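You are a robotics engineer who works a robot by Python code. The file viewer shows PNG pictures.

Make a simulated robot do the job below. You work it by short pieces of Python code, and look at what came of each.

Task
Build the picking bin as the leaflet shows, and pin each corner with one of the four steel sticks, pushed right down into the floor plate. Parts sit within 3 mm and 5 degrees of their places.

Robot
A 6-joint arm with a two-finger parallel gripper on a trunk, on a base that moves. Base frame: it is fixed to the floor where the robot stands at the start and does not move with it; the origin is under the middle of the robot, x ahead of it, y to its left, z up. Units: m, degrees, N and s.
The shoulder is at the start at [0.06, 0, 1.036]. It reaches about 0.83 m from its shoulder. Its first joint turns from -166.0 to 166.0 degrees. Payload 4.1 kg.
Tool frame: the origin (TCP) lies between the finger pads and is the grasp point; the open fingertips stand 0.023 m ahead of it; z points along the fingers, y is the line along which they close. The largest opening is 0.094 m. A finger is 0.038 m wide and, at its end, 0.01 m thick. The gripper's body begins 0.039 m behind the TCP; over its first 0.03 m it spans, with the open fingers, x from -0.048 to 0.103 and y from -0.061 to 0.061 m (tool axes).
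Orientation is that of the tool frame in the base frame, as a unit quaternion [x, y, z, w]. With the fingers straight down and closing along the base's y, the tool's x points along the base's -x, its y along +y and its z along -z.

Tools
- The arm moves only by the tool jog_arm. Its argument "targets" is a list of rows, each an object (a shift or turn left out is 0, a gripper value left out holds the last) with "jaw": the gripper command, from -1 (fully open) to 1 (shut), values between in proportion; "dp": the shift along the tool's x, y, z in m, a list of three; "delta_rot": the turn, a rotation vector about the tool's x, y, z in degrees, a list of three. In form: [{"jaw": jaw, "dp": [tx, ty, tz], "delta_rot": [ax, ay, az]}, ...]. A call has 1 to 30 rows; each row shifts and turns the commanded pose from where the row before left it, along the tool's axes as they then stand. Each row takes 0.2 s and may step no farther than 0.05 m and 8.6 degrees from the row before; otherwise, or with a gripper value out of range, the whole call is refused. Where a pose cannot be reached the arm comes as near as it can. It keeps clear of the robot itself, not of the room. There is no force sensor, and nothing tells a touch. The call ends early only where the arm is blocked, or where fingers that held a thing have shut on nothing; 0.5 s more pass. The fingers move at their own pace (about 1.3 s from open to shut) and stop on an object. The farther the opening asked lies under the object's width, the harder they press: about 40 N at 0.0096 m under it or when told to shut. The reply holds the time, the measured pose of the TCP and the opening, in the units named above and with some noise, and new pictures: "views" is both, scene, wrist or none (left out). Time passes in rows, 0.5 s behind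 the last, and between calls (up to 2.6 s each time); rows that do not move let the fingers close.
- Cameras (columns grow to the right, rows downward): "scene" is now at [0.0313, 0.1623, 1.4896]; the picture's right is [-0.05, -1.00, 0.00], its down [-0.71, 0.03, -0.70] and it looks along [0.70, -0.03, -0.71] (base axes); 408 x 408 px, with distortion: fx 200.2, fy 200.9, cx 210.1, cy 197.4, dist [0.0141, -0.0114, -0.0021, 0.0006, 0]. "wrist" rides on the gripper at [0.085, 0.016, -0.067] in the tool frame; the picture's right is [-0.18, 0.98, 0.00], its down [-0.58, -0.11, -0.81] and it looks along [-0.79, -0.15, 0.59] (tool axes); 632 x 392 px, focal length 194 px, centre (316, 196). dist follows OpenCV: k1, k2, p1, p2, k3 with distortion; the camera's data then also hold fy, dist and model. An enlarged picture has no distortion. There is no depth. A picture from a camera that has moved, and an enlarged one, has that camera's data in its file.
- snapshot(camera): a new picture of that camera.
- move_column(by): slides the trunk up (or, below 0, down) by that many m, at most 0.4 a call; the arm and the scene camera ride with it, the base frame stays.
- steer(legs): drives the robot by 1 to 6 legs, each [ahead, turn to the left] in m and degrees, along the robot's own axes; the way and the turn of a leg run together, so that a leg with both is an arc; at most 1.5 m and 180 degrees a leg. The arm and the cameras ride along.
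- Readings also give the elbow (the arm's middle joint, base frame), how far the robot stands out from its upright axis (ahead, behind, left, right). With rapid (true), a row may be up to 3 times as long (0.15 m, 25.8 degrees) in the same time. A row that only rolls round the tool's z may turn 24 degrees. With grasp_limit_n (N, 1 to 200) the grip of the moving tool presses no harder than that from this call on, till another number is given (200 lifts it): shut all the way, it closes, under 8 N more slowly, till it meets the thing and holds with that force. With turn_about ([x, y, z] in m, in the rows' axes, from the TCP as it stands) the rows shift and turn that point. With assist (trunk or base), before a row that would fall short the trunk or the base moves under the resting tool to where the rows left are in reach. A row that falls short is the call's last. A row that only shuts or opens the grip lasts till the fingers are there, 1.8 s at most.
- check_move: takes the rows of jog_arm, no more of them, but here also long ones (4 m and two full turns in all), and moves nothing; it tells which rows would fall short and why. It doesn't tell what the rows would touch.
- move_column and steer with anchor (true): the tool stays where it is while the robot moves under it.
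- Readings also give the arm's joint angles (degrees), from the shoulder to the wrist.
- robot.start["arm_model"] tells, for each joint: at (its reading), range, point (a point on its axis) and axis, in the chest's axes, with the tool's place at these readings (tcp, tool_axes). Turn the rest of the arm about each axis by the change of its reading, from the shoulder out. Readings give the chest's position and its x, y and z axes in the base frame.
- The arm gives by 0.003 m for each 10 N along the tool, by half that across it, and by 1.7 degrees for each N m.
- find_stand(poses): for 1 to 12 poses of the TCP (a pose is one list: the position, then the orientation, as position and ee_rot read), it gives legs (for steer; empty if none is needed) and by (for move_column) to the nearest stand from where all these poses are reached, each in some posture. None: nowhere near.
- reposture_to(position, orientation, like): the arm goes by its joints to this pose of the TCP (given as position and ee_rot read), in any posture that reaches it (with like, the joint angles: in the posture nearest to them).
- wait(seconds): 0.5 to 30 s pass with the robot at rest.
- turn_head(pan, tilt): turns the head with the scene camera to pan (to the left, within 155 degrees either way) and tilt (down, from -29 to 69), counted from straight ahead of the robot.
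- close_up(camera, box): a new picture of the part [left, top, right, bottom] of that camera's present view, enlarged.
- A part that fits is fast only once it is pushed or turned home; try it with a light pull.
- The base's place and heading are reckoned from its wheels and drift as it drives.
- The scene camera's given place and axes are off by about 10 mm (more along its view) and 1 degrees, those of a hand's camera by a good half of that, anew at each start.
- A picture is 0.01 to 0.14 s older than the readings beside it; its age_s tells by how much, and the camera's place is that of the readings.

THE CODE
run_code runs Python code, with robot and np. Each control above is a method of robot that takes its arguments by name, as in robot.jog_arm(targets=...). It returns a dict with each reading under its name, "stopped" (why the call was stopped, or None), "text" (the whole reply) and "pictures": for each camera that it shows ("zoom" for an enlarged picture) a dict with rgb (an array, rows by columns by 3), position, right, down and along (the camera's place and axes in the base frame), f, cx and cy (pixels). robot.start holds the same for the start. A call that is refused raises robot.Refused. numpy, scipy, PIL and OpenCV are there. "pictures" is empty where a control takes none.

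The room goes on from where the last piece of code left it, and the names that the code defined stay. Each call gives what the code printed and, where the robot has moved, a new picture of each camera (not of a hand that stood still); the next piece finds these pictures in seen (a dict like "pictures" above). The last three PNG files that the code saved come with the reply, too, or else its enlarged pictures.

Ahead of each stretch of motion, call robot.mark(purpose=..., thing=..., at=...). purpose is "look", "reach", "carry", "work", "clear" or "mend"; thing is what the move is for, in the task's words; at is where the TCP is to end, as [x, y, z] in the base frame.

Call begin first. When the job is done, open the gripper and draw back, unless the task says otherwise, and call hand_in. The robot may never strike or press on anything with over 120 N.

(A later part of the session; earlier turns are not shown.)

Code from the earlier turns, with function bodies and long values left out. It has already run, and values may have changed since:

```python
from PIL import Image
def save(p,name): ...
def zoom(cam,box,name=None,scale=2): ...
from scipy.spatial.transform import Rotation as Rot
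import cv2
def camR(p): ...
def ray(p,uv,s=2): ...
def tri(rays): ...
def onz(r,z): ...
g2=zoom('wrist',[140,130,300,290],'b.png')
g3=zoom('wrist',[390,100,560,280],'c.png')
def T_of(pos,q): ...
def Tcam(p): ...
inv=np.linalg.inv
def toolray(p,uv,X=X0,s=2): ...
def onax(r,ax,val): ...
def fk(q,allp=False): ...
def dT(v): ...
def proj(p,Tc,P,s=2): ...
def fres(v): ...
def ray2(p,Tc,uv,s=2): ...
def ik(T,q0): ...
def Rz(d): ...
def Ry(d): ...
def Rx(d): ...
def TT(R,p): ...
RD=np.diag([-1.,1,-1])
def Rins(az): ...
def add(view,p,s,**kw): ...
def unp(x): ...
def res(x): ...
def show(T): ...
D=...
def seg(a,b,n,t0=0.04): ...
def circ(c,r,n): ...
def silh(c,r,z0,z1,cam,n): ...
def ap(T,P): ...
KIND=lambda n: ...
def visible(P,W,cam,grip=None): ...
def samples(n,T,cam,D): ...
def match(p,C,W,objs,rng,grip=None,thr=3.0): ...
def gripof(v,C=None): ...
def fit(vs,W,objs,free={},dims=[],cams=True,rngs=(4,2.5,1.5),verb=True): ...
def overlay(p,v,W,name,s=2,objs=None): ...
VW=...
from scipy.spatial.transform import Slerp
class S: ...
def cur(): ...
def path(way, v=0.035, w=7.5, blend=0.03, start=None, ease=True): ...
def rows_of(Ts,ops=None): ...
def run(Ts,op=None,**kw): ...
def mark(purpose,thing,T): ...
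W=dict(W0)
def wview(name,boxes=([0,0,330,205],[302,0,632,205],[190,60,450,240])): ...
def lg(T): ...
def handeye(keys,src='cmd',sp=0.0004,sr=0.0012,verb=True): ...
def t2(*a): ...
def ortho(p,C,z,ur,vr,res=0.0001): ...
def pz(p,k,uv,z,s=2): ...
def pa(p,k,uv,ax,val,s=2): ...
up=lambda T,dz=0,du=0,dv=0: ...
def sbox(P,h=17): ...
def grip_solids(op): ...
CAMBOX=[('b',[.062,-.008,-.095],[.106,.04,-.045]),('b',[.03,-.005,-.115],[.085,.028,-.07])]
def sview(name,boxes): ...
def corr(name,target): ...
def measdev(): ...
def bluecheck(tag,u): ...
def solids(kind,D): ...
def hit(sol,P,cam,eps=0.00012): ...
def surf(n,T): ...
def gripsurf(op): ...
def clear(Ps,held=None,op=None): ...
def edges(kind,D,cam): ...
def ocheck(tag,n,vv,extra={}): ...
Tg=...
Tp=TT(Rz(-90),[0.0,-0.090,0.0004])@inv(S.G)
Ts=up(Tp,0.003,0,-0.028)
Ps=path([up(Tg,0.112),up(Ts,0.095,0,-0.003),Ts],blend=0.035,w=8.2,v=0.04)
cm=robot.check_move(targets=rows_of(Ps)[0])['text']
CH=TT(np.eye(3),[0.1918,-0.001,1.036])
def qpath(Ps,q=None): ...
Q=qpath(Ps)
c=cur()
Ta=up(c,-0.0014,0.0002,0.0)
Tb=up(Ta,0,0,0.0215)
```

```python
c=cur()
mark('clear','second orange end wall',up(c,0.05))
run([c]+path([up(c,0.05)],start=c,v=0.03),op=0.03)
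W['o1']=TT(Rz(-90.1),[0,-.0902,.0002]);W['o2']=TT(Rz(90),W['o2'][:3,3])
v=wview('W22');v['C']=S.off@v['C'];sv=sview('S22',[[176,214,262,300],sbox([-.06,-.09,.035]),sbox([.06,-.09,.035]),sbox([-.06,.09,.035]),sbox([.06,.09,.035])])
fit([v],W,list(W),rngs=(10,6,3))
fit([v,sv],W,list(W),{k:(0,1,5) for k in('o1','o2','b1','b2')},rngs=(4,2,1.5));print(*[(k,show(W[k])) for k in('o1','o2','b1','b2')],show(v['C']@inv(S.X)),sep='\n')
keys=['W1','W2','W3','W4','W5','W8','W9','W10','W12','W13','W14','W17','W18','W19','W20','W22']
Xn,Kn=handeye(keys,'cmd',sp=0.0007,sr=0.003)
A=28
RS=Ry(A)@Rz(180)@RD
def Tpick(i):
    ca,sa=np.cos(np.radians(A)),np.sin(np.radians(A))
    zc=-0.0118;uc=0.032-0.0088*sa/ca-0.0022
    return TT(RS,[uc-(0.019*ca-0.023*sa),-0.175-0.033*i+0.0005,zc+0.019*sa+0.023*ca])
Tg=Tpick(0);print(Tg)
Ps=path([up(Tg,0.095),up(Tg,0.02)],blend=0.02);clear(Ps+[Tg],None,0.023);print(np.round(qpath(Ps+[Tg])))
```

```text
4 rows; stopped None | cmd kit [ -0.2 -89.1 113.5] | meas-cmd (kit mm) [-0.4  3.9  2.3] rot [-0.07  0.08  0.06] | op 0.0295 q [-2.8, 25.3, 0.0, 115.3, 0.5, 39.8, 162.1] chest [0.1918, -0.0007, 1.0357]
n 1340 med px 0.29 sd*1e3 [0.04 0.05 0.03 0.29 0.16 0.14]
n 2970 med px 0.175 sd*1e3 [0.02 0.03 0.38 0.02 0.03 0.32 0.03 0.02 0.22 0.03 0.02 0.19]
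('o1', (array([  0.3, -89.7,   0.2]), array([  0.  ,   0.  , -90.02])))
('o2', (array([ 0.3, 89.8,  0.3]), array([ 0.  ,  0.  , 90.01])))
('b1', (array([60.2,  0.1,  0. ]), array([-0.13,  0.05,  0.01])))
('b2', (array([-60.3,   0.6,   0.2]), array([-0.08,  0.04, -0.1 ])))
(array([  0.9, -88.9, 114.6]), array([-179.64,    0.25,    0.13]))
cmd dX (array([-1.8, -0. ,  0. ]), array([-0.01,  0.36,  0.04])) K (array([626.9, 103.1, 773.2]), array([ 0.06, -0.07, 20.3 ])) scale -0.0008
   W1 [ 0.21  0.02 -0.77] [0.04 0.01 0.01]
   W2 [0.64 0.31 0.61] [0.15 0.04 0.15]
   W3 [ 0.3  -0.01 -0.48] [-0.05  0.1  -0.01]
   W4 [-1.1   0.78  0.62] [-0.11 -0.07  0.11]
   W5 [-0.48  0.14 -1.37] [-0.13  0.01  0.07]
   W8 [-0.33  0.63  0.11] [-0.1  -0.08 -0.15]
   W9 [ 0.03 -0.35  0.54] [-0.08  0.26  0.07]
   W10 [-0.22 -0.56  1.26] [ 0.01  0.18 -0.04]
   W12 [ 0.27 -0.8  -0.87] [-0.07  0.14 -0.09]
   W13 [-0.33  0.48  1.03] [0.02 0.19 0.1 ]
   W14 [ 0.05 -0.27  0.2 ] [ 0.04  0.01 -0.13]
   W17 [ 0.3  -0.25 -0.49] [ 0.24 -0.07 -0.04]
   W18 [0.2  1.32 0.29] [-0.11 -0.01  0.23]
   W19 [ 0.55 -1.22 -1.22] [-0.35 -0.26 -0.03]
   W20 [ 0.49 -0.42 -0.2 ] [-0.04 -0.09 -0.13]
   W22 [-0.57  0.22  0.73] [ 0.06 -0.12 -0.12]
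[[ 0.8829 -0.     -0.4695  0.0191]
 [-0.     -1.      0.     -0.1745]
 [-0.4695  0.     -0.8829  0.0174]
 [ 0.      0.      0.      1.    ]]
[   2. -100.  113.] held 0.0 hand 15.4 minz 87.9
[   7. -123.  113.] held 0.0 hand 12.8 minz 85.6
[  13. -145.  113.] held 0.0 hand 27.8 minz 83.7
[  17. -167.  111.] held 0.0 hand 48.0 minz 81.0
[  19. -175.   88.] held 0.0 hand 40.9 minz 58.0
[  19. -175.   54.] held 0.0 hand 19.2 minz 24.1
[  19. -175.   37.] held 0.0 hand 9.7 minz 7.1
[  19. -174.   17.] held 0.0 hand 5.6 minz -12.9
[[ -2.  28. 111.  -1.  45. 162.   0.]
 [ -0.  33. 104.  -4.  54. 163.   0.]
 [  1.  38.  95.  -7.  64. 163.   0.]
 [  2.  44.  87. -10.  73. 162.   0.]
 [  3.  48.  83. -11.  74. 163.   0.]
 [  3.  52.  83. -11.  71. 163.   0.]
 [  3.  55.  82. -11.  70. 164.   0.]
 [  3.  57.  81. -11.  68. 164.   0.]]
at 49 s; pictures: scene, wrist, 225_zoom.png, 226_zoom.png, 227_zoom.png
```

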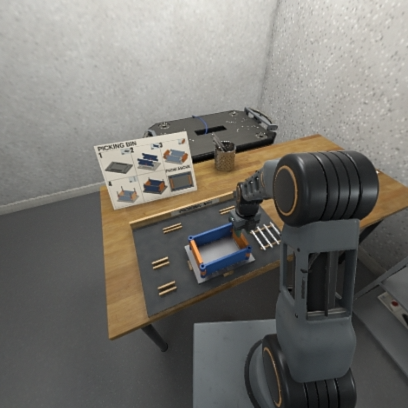

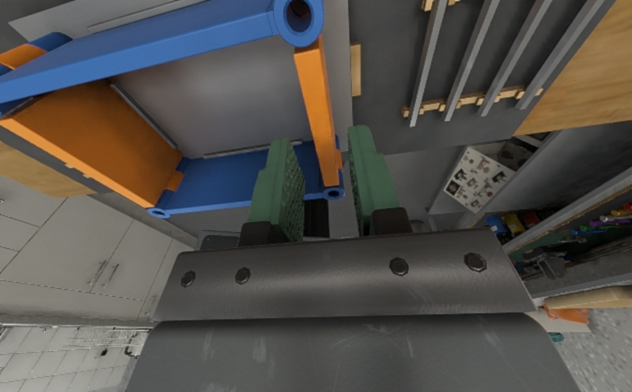

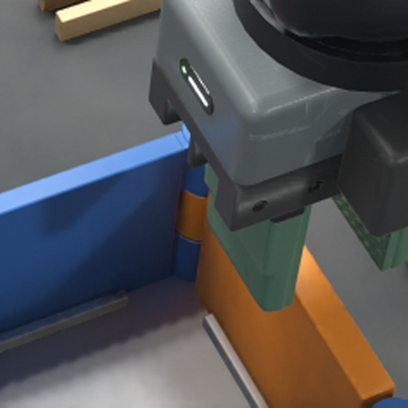

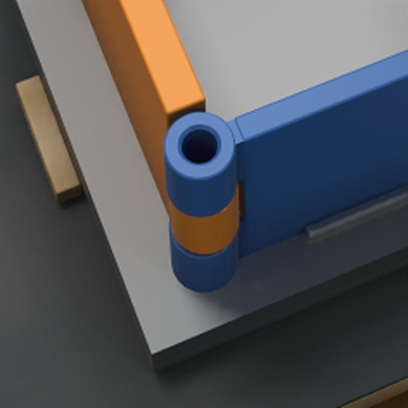

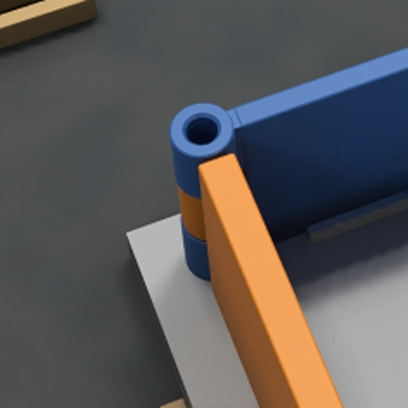

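```python
def padov(p,op,X,name):
    im=np.array(Image.fromarray(np.clip(p['rgb'].astype(float)*1.7,0,255).astype(np.uint8)).resize((1264,784),Image.LANCZOS))
    for s in(1,-1):
        y=s*op/2;c=[[.019,y,-.028],[.019,y,.023],[-.019,y,.023],[-.019,y,-.028]]
        P=np.concatenate([seg(a,b,25,0)[0] for a,b in zip(c,c[1:])]+[seg([.019,y,.023],[.019,y+s*.01,.023],8,0)[0]])
        for u in proj(p,X,P,2):cv2.circle(im,(int(u[0]),int(u[1])),1,(255,0,0),-1)
    Image.fromarray(im).save(name)
padov(g2,.0938,Xn,'a.png');padov(g3,.0938,Xn,'b.png');padov(VW['W3']['pics'][2],.0359,Xn,'c.png')
for p,y,L in((g2,-.0469,[(690,80),(829,280),(773,565),(760,178)]),(g3,.0469,[(372,73),(317,293),(413,572),(343,175)])):
    print([np.round(onax(toolray(p,uv,Xn),1,y)*1000,1) for uv in L])
```

```text
[array([ 19.8, -46.9,  22.9]), array([-16.9, -46.9,  23.1]), array([-17.1, -46.9, -18.7]), array([  3.8, -46.9,  23.3])]
[array([19.4, 46.9, 22.7]), array([-15.4,  46.9,  22.9]), array([-17.1,  46.9, -19.1]), array([ 4.8, 46.9, 23.8])]
at 49 s; pictures: a.png, b.png, c.png
```

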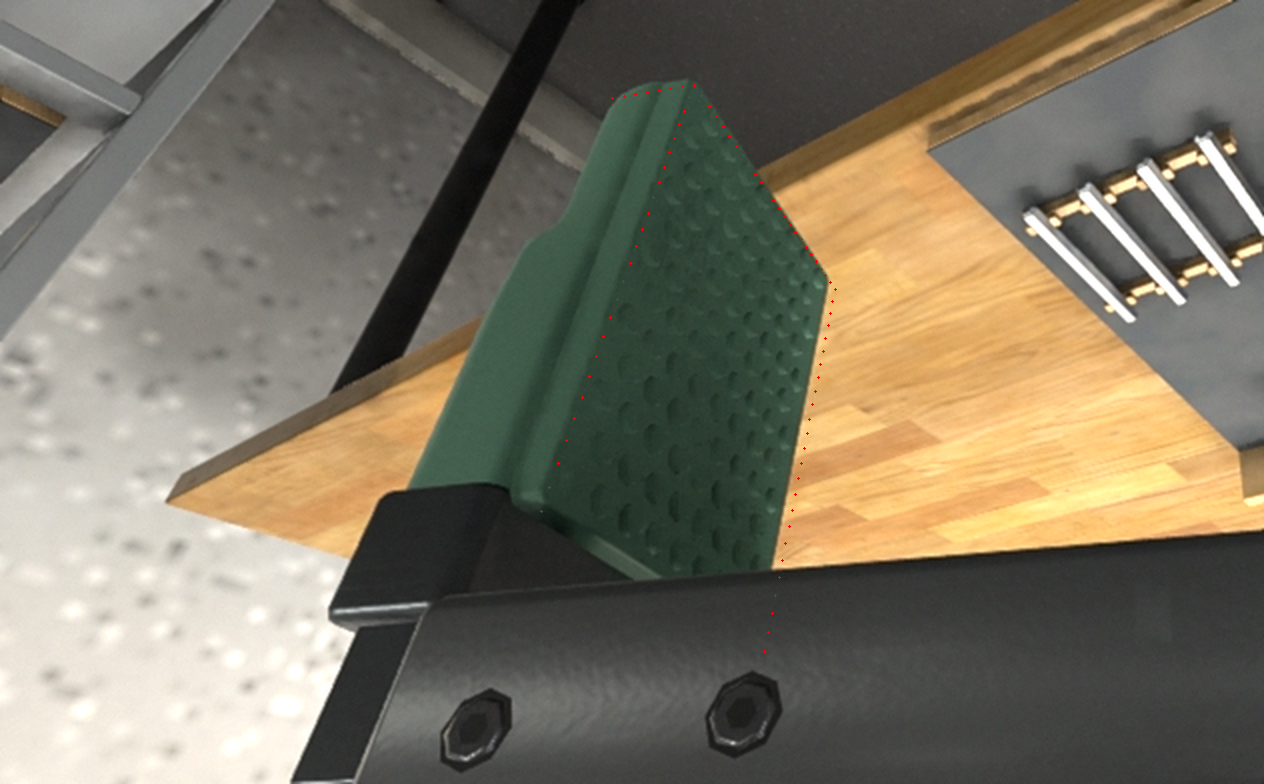

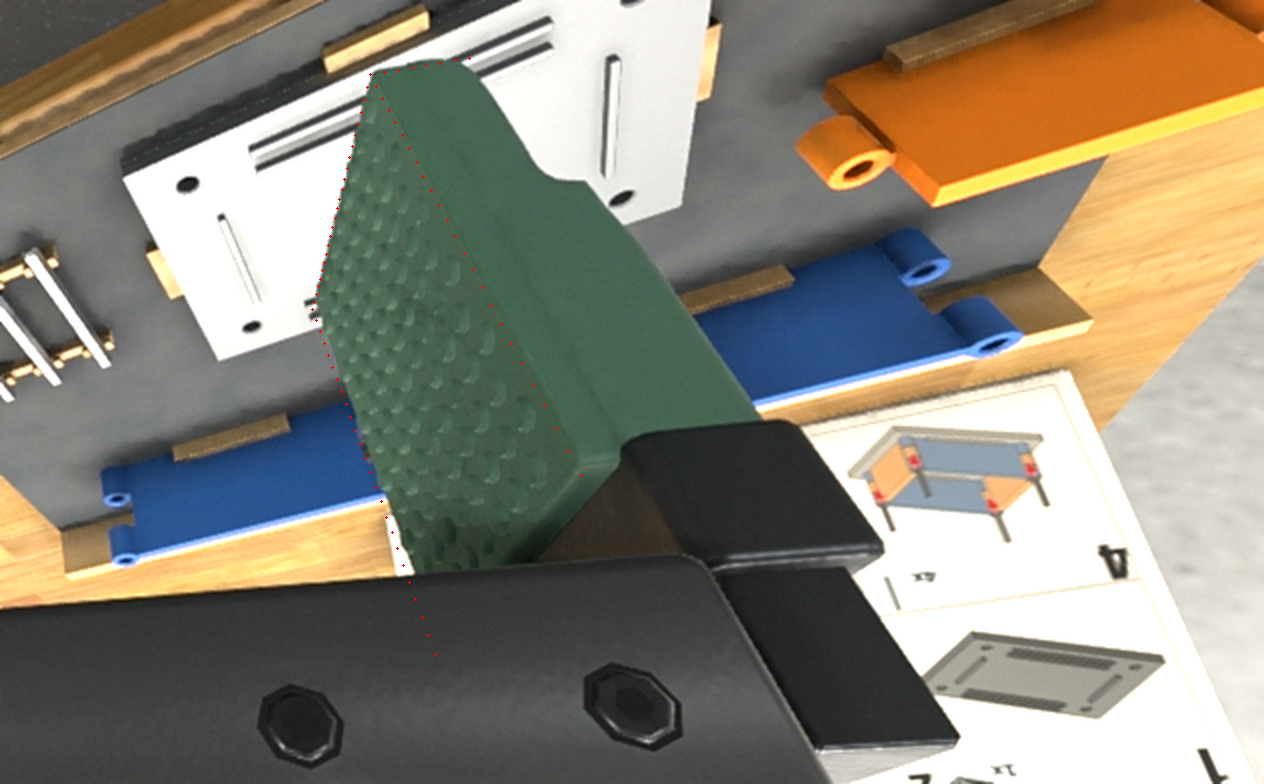

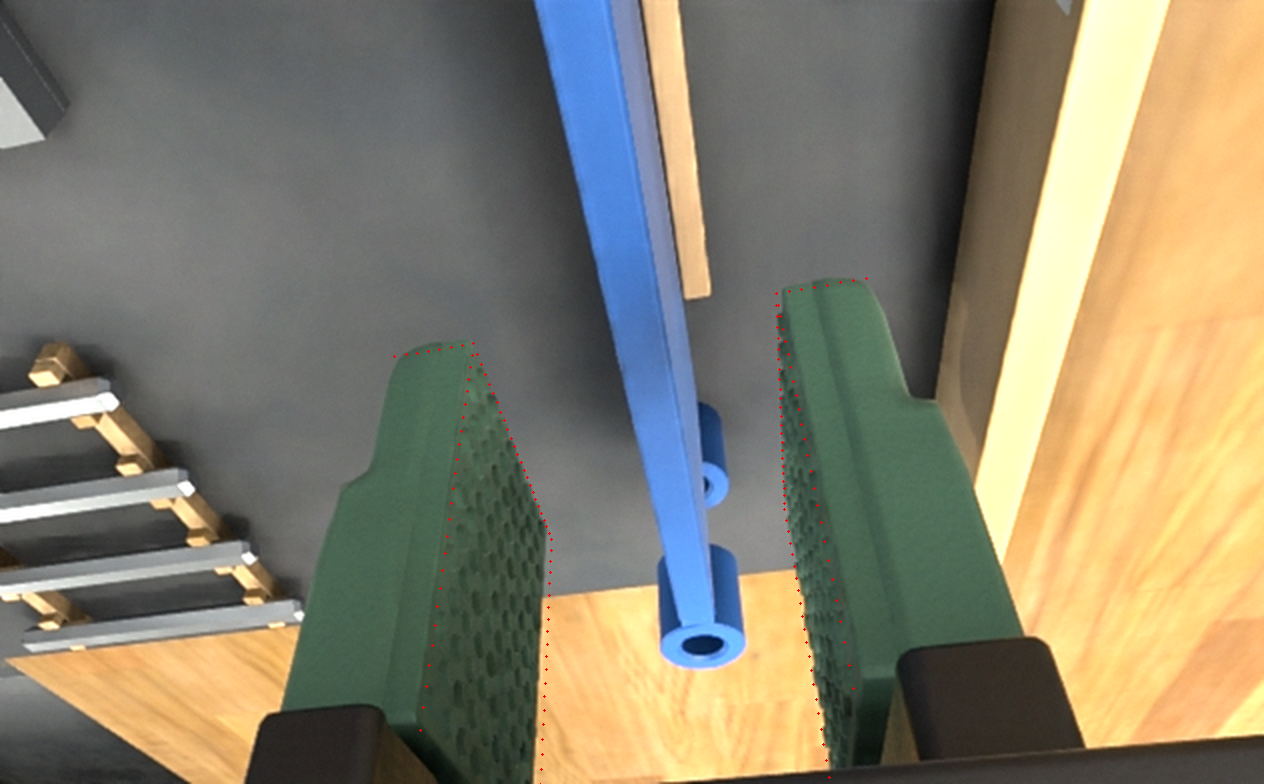

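```python
S.X,S.K=Xn,Kn
RS=Rz(0.1)@Ry(A)@Rz(180)@RD
def Tpick(i):
    ca,sa=np.cos(np.radians(A)),np.sin(np.radians(A))
    zc=-0.0113;uc=0.032-0.0088*sa/ca-0.0020
    return TT(RS,[uc-(0.019*ca-0.023*sa),-0.175-0.033*i,zc+0.019*sa+0.023*ca])
Tg=Tpick(0)
mark('reach','first steel stick',Tg)
run(path([up(Tg,0.10),up(Tg,0.018)],blend=0.02),op=0.023)
v=wview('W23');fit([v],W,list(W),rngs=(12,8,4,2,1.5));print(show(v['C']@inv(S.X)),show(cur()))
for p,n in zip(v['pics'],'abc'):overlay(p,v,W,n+'.png')
```

```text
8 rows; stopped None | cmd kit [  19.3 -175.    35.9] | meas-cmd (kit mm) [0.8 2.5 1.8] rot [0.09 0.03 0.21] | op 0.0226 q [2.6, 54.5, 0.0, 82.2, -11.0, 69.6, 163.3] chest [0.1917, -0.0007, 1.0357]
n 1011 med px 0.189 sd*1e3 [0.03 0.03 0.02 0.3  0.19 0.14]
(array([  20.3, -175.2,   36.4]), array([-179.75,   27.93,    0.18])) (array([  19.3, -175. ,   35.9]), array([180. ,  28. ,   0.1]))
at 51 s; pictures: scene, wrist, a.png, b.png, c.png
```

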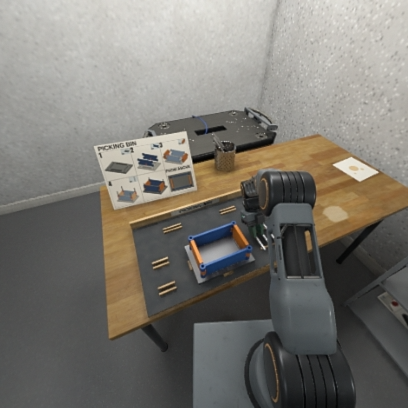

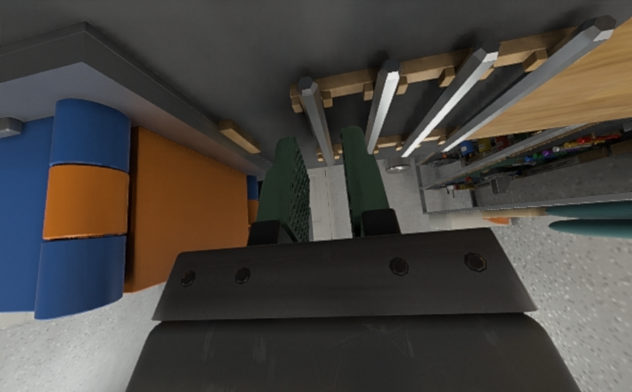

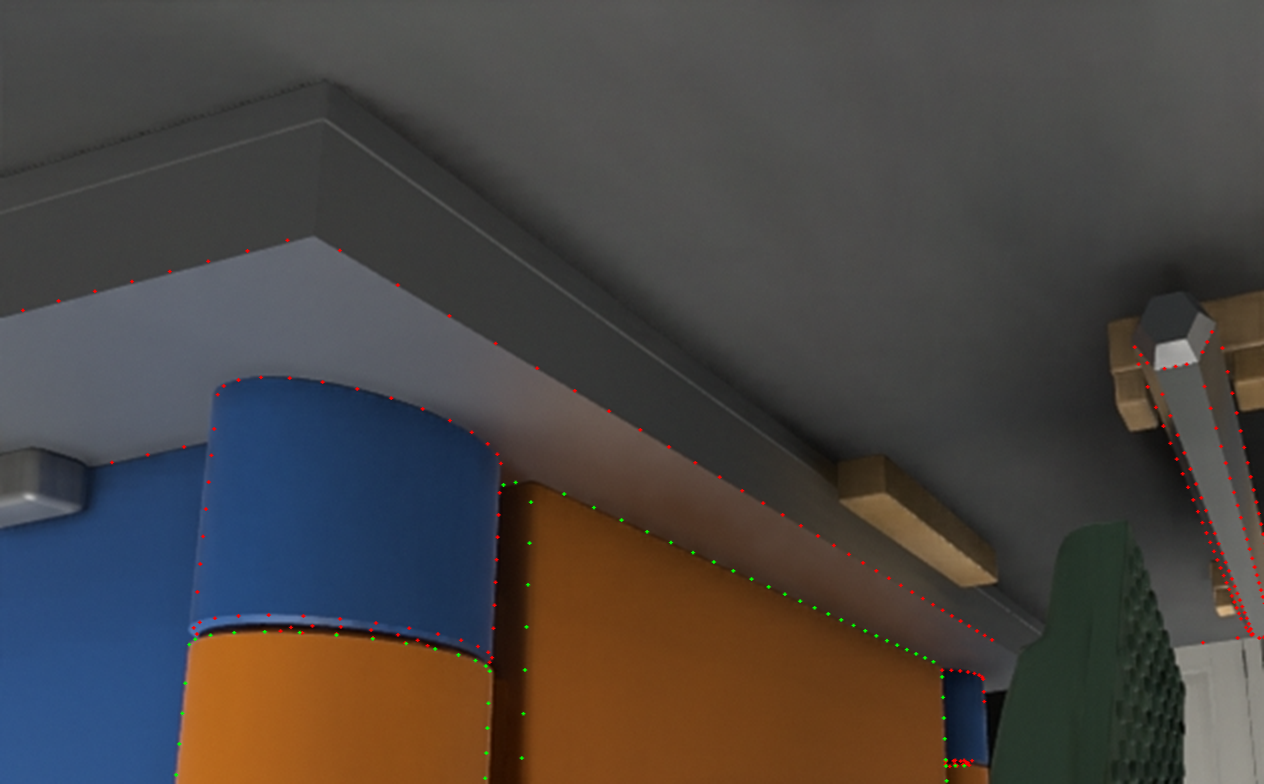

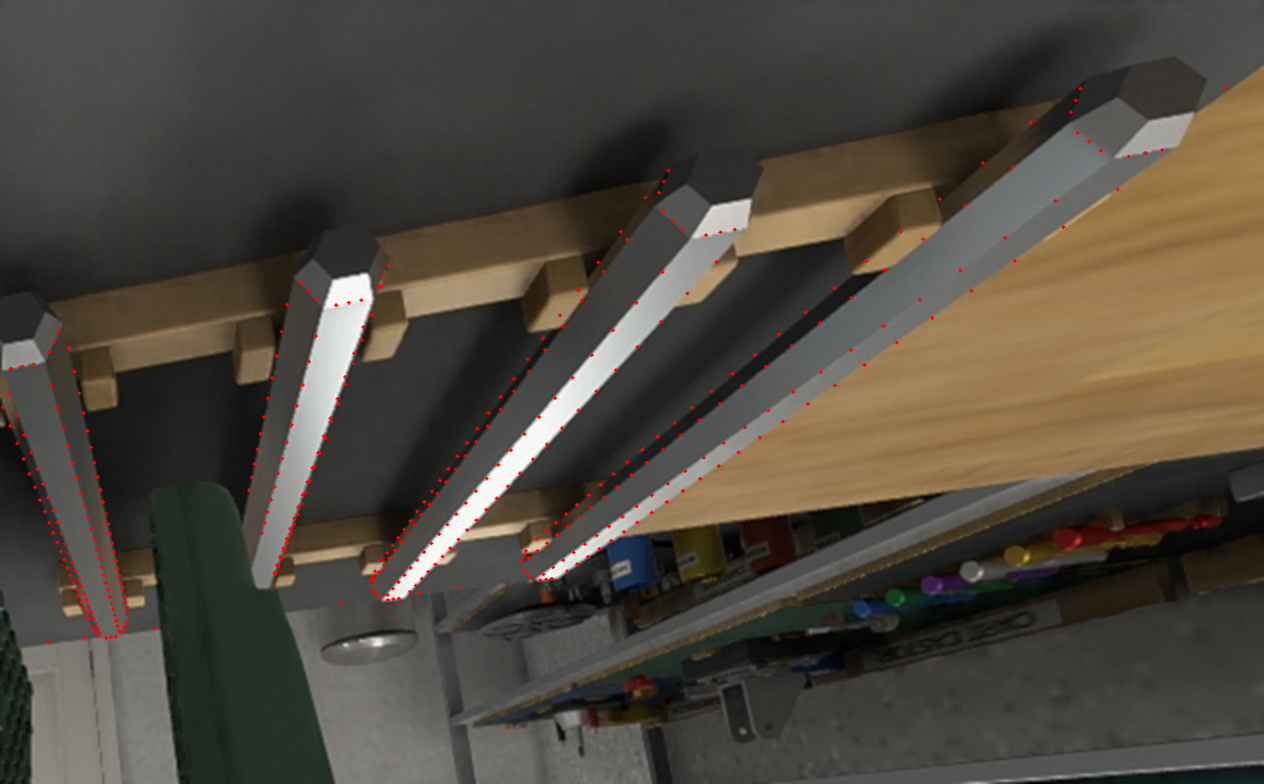

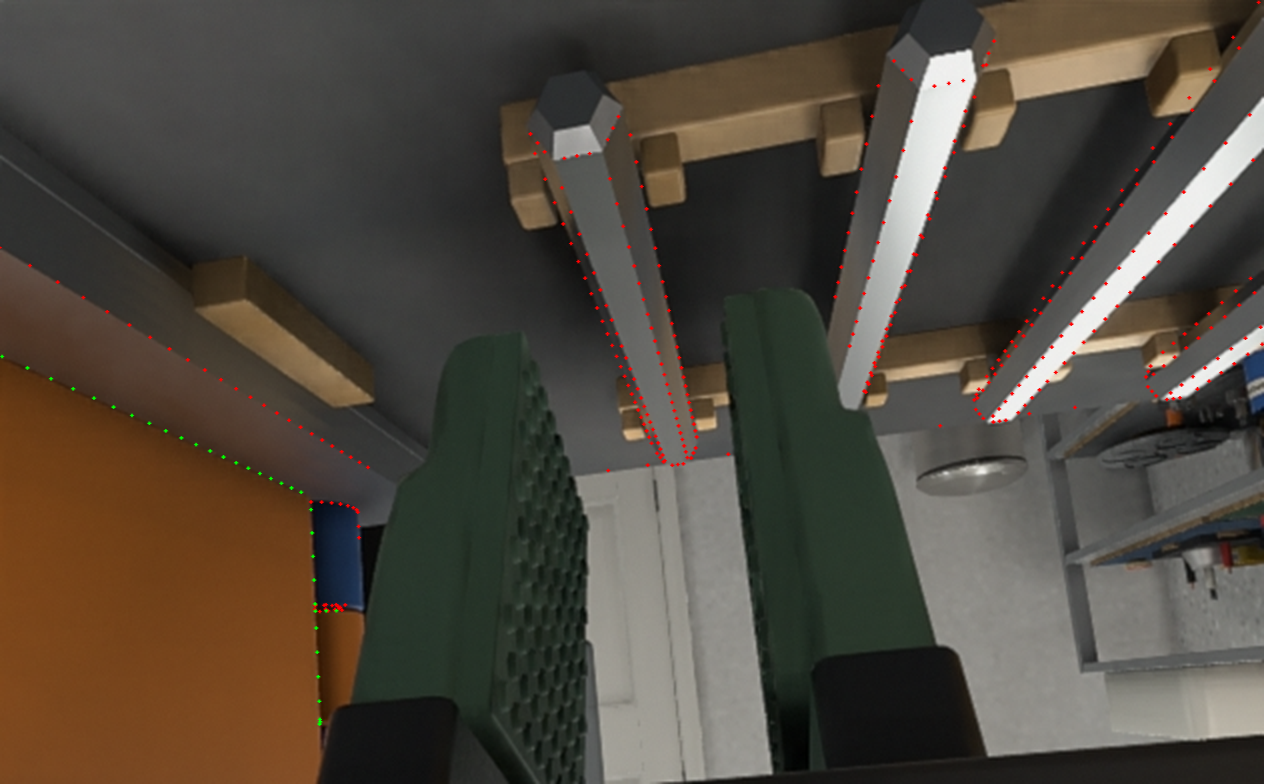

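```python
_edges3=edges;D.update(sr=0.00465,se=0.0033,sl=0.056)
def edges(kind,D,cam):
    P,T=_edges3(kind,D,cam)
    if kind=='stick':
        E=[(P,T)];l=D['sl']
        U=[np.array([np.cos(a),np.sin(a)]) for a in np.radians(30+60*np.arange(7))]
        for i in range(6):
            for s in(1,-1):
                E.append(seg([*(U[i]*D['se']),s*l],[*(U[i+1]*D['se']),s*l],4,.2))
                E.append(seg([*(U[i]*D['se']),s*l],[*(U[i]*D['sr']),s*(l-D['sc'])],3,.25))
        return np.concatenate([e[0] for e in E]),np.concatenate([e[1] for e in E])
    return P,T
fit([v],W,['s1','s2','s3','s4'],dims=['se','sc','sl','sr'],cams=False,rngs=(3,2));print({k:round(D[k]*1000,2) for k in('se','sc','sl','sr')})
def tcp(v): return v['C']@inv(S.X)
Tt=TT(cur()[:3,:3],cur()[:3,3]+Tg[:3,3]-tcp(v)[:3,3])
Ps=path([Tt],v=0.01);run(Ps+[Tt],op=[None]*len(Ps)+[0.0])
v=wview('W24',([0,0,330,205],[302,0,632,205],[240,90,400,240]));v['C']=Tg@S.X;fit([v],W,[n for n in W if n!='s1'],rngs=(12,8,4,2,1.5));print(show(tcp(v)),show(Tg))
for p,n in zip(v['pics'],'abc'):overlay(p,v,W,n+'.png')
```

```text
n 997 med px 0.169 sd*1e3 [0.01 0.03 0.02 0.01]
{'se': np.float64(3.17), 'sc': np.float64(2.04), 'sl': np.float64(55.02), 'sr': np.float64(4.72)}
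4 rows; stopped None | cmd kit [  18.3 -174.8   17.5] | meas-cmd (kit mm) [1.1 2.2 0.9] rot [ 0.07 -0.08  0.22] | op 0.0076 q [2.6, 56.7, 0.0, 81.7, -11.2, 67.9, 163.6] chest [0.1919, -0.0007, 1.0357]
n 761 med px 0.192 sd*1e3 [0.03 0.02 0.02 0.23 0.19 0.13]
(array([  19.7, -175.1,   17.8]), array([-179.76,   27.88,    0.16])) (array([  19.3, -175. ,   17.9]), array([180. ,  28. ,   0.1]))
at 53 s; pictures: scene, wrist, a.png, b.png, c.png
```

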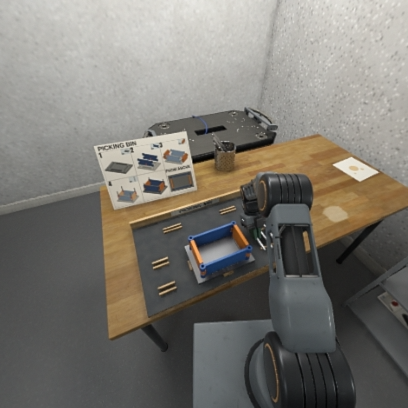

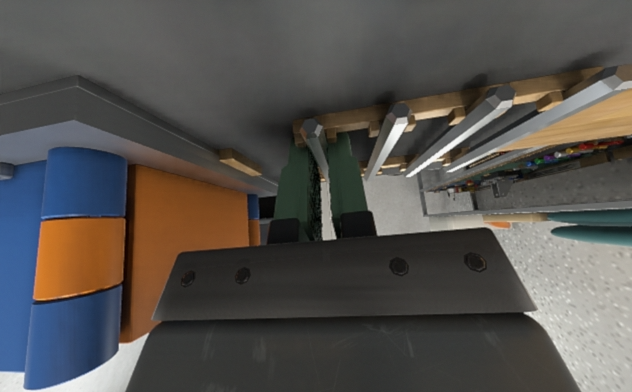

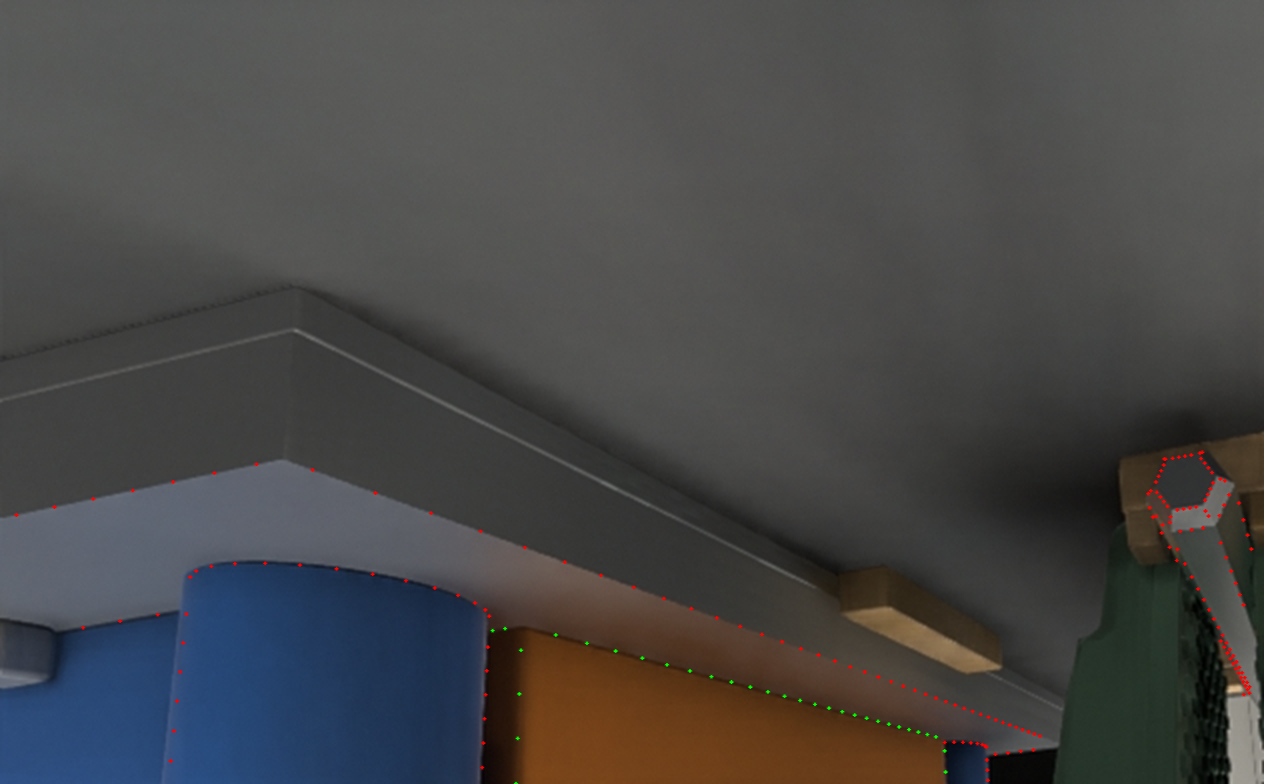

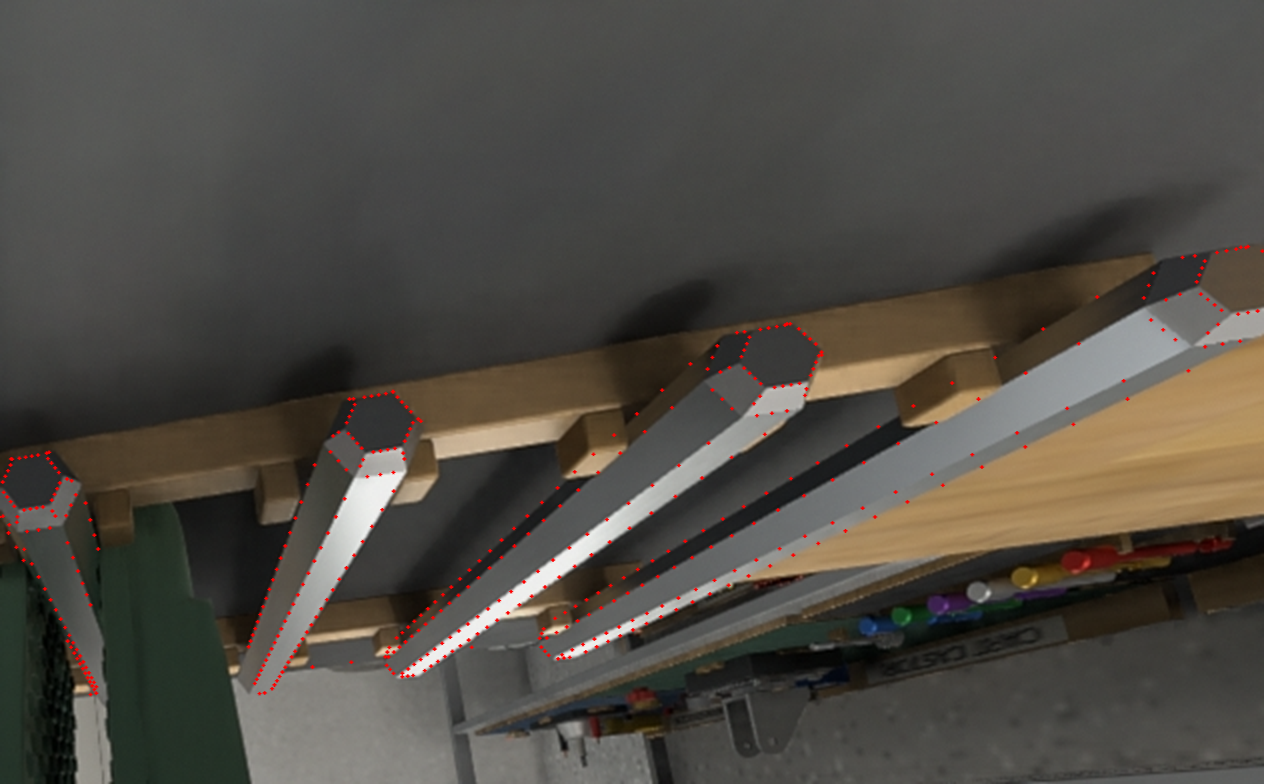

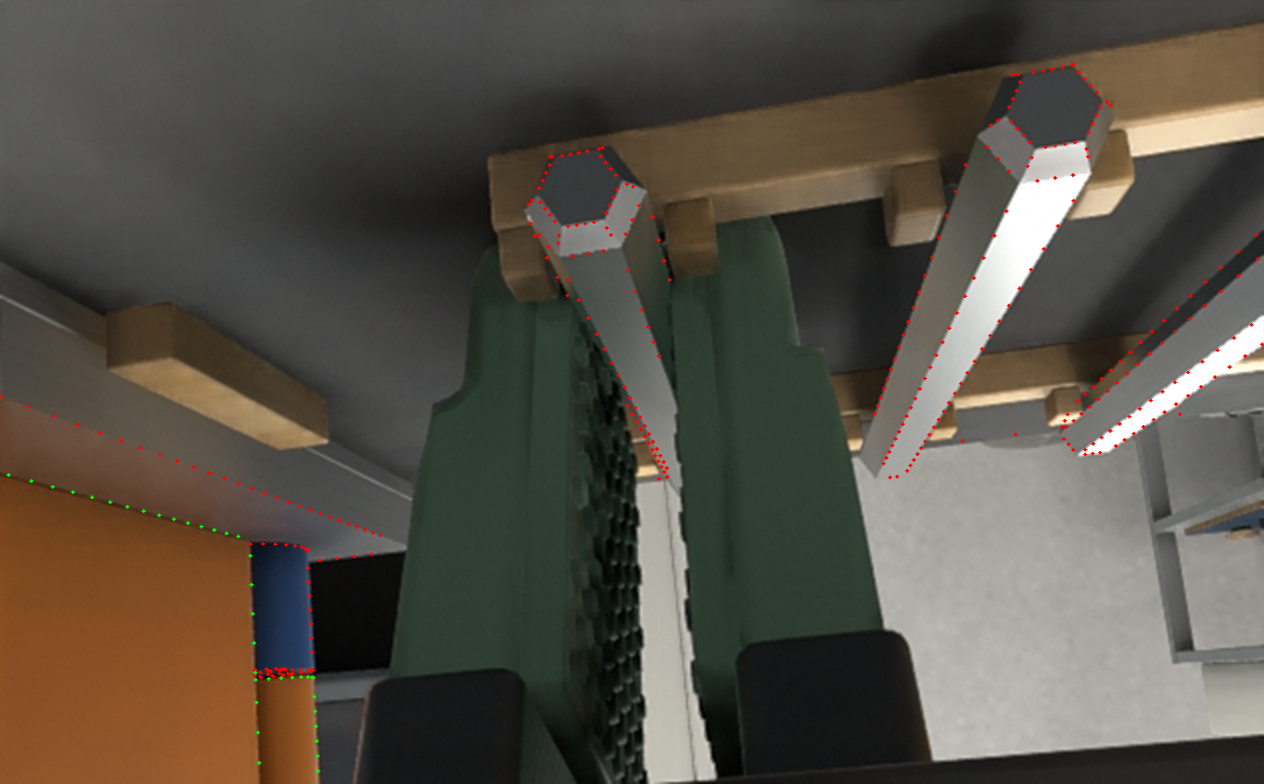

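```python
S.G=inv(tcp(v))@W['s1'];print(show(S.G))
def hole(cn):
    b='b1' if cn[0]=='F' else 'b2';s=1 if cn[1]=='L' else -1
    return ap(W[b],[0,s*0.09,0.0737])
def Tins(cn,az,h):
    R=Rz(az)@Ry(-90)@RS;zs=R@S.G[:3,2];ax=np.cross(zs,[0,0,1]);R=Rot.from_rotvec(ax/np.linalg.norm(ax)*np.arcsin(np.linalg.norm(ax))).as_matrix()@R
    tip=ap(S.G,[0,0,-D['sl']]);return TT(R,hole(cn)+[0,0,h]-R@tip)
def mix(Ta,Tb,t): return Slerp([0,1],Rot.from_matrix([Ta[:3,:3],Tb[:3,:3]]))(t).as_matrix()
def carry_path(Th):
    c=cur();a=up(c,0.04)
    left=Th[1,3]>0
    m=TT(mix(c,Th,0.4 if left else 0.6),[c[0,3]*.8+Th[0,3]*.2,min(c[1,3]*.8+Th[1,3]*.2,-.165),0.15])
    return path([a,m,up(Th,0.022),Th],blend=0.03,w=8.3)
Th=Tins('FL',90,0.007);Ps=carry_path(Th)
clear(Ps+[up(Th,-0.055)],'s1');print(np.round(qpath(Ps+[up(Th,-0.055)])));print(robot.check_move(targets=rows_of(Ps)[0])['text'])
```

```text
(array([-12.1,  -0. ,  30. ]), array([179.6 , -62.12,   0.45]))
[  18. -175.   34.] held 28.0 hand 13.8 minz 3.8
[  19. -174.   60.] held 42.6 hand 21.8 minz 29.5
[  20. -173.   77.] held 51.2 hand 39.1 minz 46.4
[  22. -171.   93.] held 58.0 hand 52.8 minz 61.8
[  23. -169.  108.] held 57.5 hand 50.0 minz 77.8
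[  24. -168.  123.] held 63.5 hand 53.5 minz 94.3
[  26. -166.  138.] held 72.5 hand 62.6 minz 110.0
[  28. -156.  149.] held 67.9 hand 67.7 minz 118.9
[  31. -133.  154.] held 47.8 hand 62.9 minz 122.3
[  35. -107.  158.] held 22.7 hand 55.8 minz 124.7
[ 39. -81. 162.] held 11.8 hand 54.3 minz 127.5
[ 42. -55. 165.] held 24.4 hand 58.1 minz 130.8
[ 46. -30. 169.] held 31.4 hand 61.3 minz 134.7
[ 50.  -4. 172.] held 24.6 hand 65.8 minz 139.0
[ 53.  22. 176.] held 22.0 hand 70.6 minz 143.8
[ 57.  48. 179.] held 24.8 hand 76.2 minz 149.0
[ 60.  68. 175.] held 21.9 hand 72.8 minz 146.0
[ 60.  69. 160.] held 9.0 hand 58.3 minz 131.8
[ 60.  69. 105.] held 4.0 hand 3.7 minz 76.8
[[  3.  55.  82. -11.  69. 163.   0.]
 [  3.  51.  84. -10.  70. 160.   0.]
 [  4.  47.  87.  -7.  68. 152.   0.]
 [  5.  44.  89.  -3.  66. 143.   0.]
 [  6.  41.  91.   2.  65. 134.   0.]
 [  8.  39.  92.   7.  65. 124.   0.]
 [  9.  37.  92.  11.  66. 115.   0.]
 [ 10.  35.  93.  17.  66. 106.   0.]
 [  9.  34.  96.  22.  66.  98.   0.]
 [  8.  33.  98.  28.  66.  90.   0.]
 [  6.  32. 100.  34.  67.  82.   0.]
 [  5.  32. 102.  39.  68.  74.   0.]
 [  3.  32. 103.  44.  69.  67.   0.]
 [  1.  33. 103.  49.  71.  60.   0.]
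 [ -1.  34. 103.  54.  74.  53.   0.]
 [ -3.  35. 103.  58.  76.  46.   0.]
 [ -5.  37. 102.  61.  78.  40.   0.]
 [ -5.  39. 102.  61.  77.  38.   0.]
 [ -5.  46. 101.  63.  74.  33.   0.]]
every row is in reach
at 53 s; pictures: scene, wrist
```

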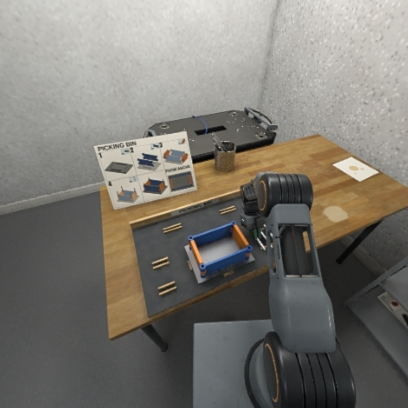

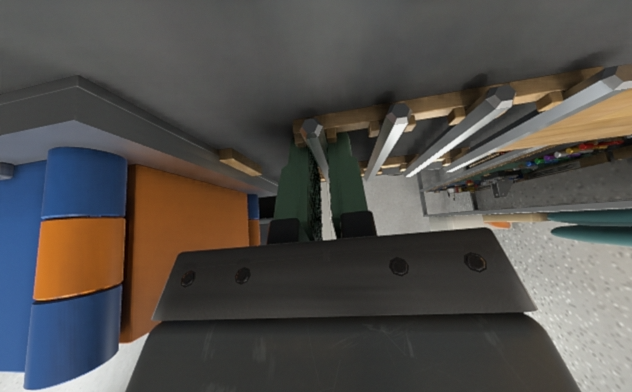

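```python
def carry_path(Th):
    c=cur();a=up(c,0.04)
    left=Th[1,3]>0
    m=TT(mix(c,Th,0.45 if left else 0.65),[c[0,3]*.8+Th[0,3]*.2,min(c[1,3]*.8+Th[1,3]*.2,-.165),0.175])
    return path([a,m,up(Th,0.024),Th],blend=0.03,w=8.3)
mark('carry','first steel stick',up(Th,-0.054))
run(carry_path(Th))
def scheck(tag,n,cn,free=(0,1,2,3,4,5),off=None):
    h=hole(cn)
    v=wview('W'+tag,([0,30,330,235],[302,30,632,235],[240,90,400,240],[275,140,381,206]))
    if off is not None:v['C']=off@v['C']
    sv=sview('S'+tag,[[176,210,266,300],sbox(h+[0,0,.02]),sbox(h+[0,0,.075]),sbox([-.06,.09,.035])])
    W[n]=tcp(v)@S.G;oth=[k for k in W if k!=n]
    fit([v],W,oth,rngs=(16,10,6,3,1.5));fit([sv],W,oth,rngs=(4,2,1.5),verb=False)
    W[n]=tcp(v)@S.G;sv['grip']=(inv(sv['C'])@tcp(v),S.op,CAMBOX)
    print('tcp',show(tcp(v)),'cmd',show(cur()))
    def rep(t):print(t,'tip-hole',np.round((ap(W[n],[0,0,-D['sl']])-h)*1000,2),'lean',np.round(np.degrees(W[n][:2,2]),2))
    rep('by grasp')
    if free:fit([v,sv],W,[n],{n:free},cams=False,rngs=(6,4,2,1.5));rep('by fit');print('in hand',show(inv(tcp(v))@W[n]))
    overlay(v['pics'][2],v,W,'a.png');overlay(sv['pics'][1],sv,W,'b.png',3);overlay(sv['pics'][2],sv,W,'c.png',2)
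    return v,sv
v,sv=scheck('25','s1','FL')
```

```text
18 rows; stopped None | cmd kit [ 60.3  69.5 160.3] | meas-cmd (kit mm) [-0.1  2.4  0.2] rot [-0.27 -0.13  0.  ] | op 0.0076 q [-5.3, 38.7, 0.0, 102.4, 61.2, 77.0, 38.3] chest [0.1918, -0.0006, 1.0357]
n 535 med px 0.127 sd*1e3 [0.04 0.04 0.02 0.15 0.14 0.15]
tcp (array([ 60.6,  66.3, 159.2]), array([179.16, -61.89,  90.52])) cmd (array([ 60.3,  69.5, 160.3]), array([-180.  ,  -62.12,   90.  ]))
by grasp tip-hole [ 1.01 -3.49  5.86] lean [-0.4   0.22]
n 562 med px 0.171 sd*1e3 [0.01 0.01 0.02 0.23 0.3  2.51]
by fit tip-hole [ 0.91 -3.74  5.66] lean [-0.32  0.41]
in hand (array([-12.3,  -0.1,  30. ]), array([-179.52,  -62.3 ,   -0.46]))
at 57 s; pictures: scene, wrist, a.png, b.png, c.png
```

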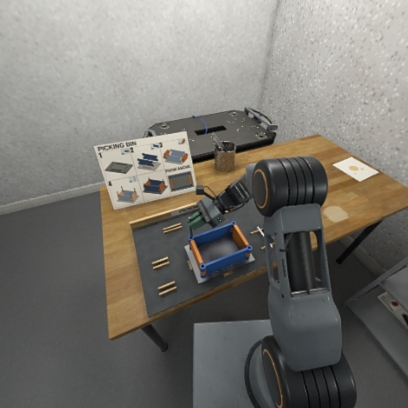

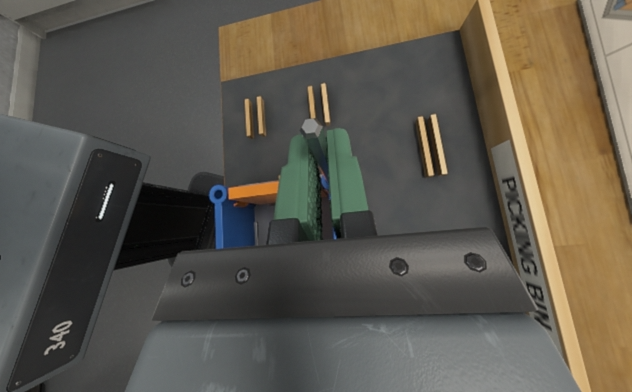

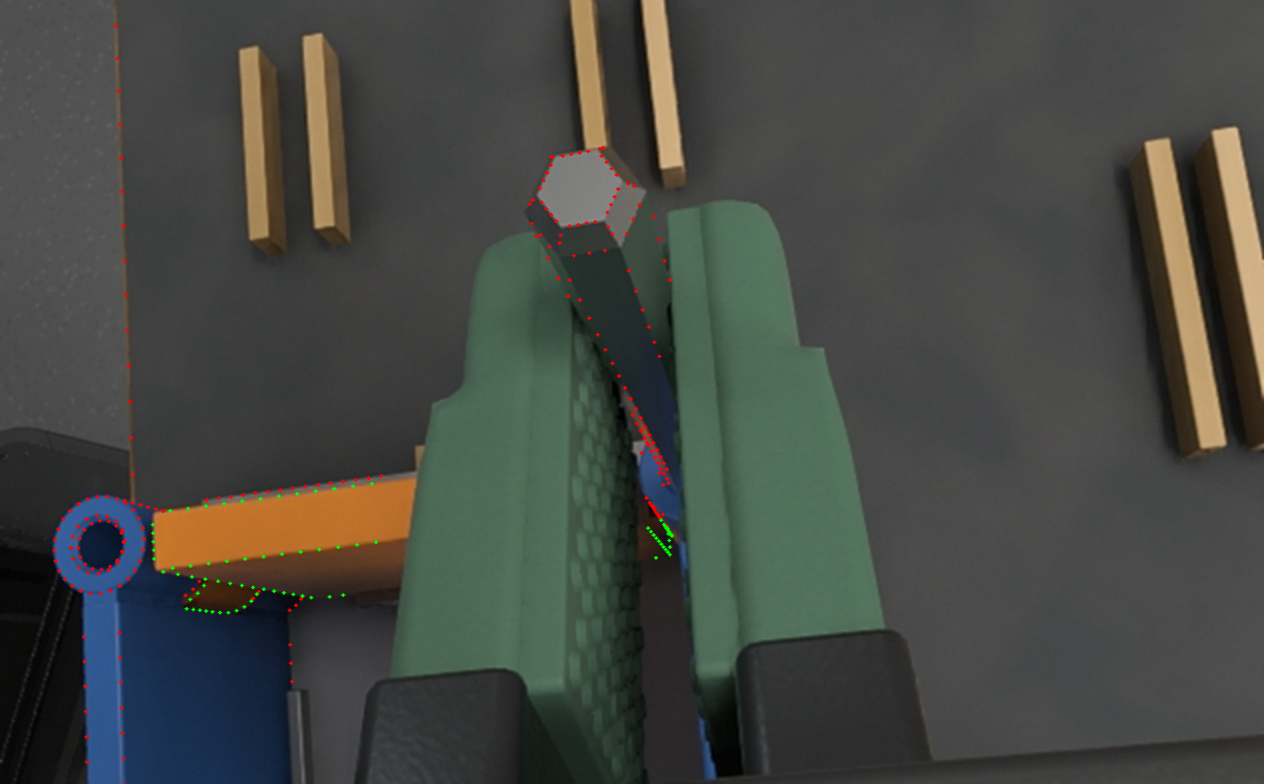

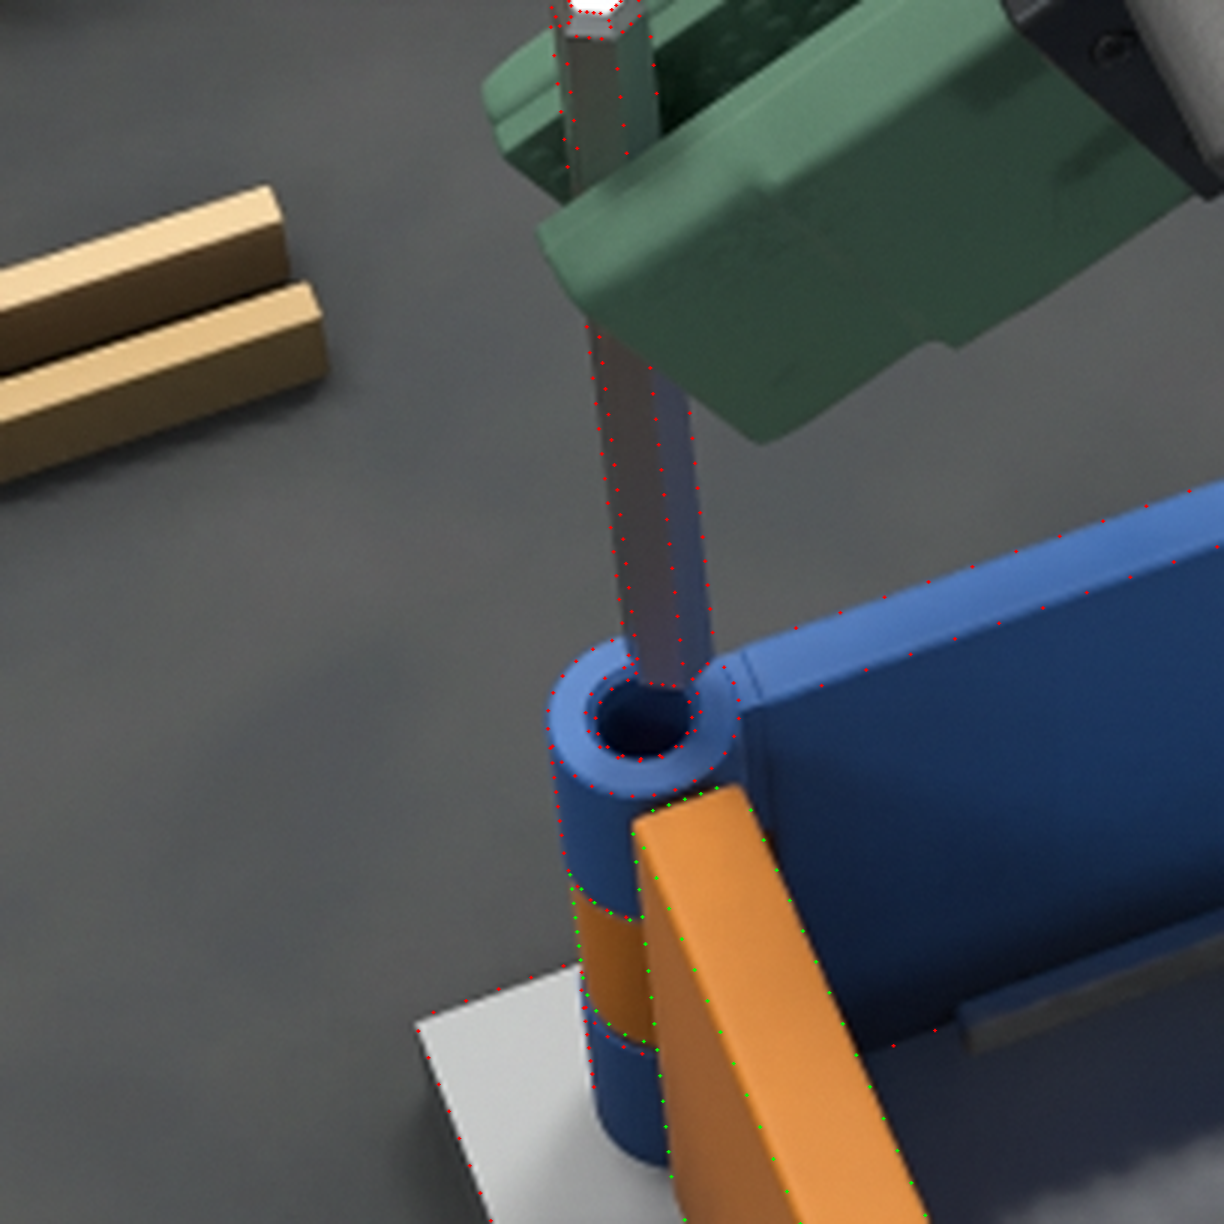

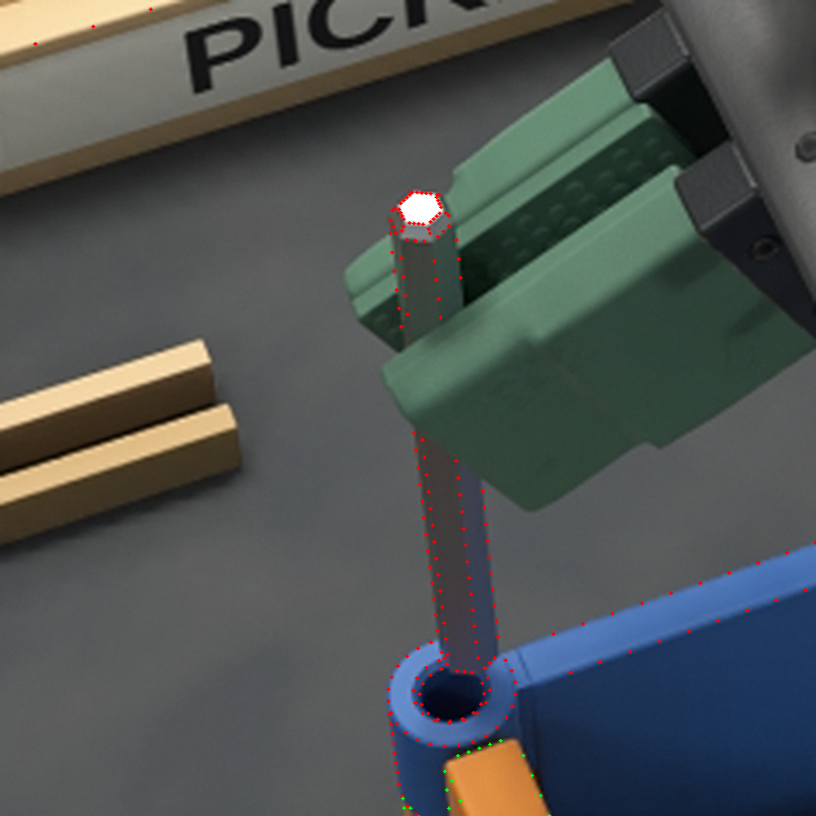

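```python
S.G=inv(tcp(v))@W['s1']
def salign(n,cn,h,k=1.0,tgt=None):
    tip=ap(W[n],[0,0,-D['sl']]);R=Rot.from_rotvec(k*np.cross(W[n][:3,2],[0,0,1])).as_matrix()
    M=TT(R,(hole(cn) if tgt is None else tgt)+[0,0,h]-R@tip);return M@cur()
def offof(v): return tcp(v)@inv(inv(S.K)@v['cmd'])
Ta=salign('s1','FL',0.0005)
off=offof(v);run([up(Ta,0.003),Ta])
v,sv=scheck('26','s1','FL',off=off)
```

```text
2 rows; stopped None | cmd kit [ 59.8  72.6 155. ] | meas-cmd (kit mm) [1.4 2.5 0.7] rot [ 0.04 -0.14  0.07] | op 0.0076 q [-5.7, 39.6, 0.0, 102.3, 61.9, 77.0, 37.9] chest [0.1919, -0.0007, 1.0357]
n 520 med px 0.136 sd*1e3 [0.04 0.04 0.03 0.15 0.14 0.16]
tcp (array([ 60.7,  70. , 153.9]), array([179.82, -62.53,  89.94])) cmd (array([ 59.8,  72.6, 155. ]), array([-179.31,  -62.53,   89.39]))
by grasp tip-hole [0.54 0.88 0.52] lean [-0.01 -0.22]
n 588 med px 0.156 sd*1e3 [0.01 0.01 0.02 0.22 0.29 2.19]
by fit tip-hole [0.55 0.9  0.54] lean [-0.01 -0.24]
in hand (array([-12.3,  -0.1,  30. ]), array([-179.62,  -62.29,   -0.34]))
at 57 s; pictures: scene, wrist, a.png, b.png, c.png
```

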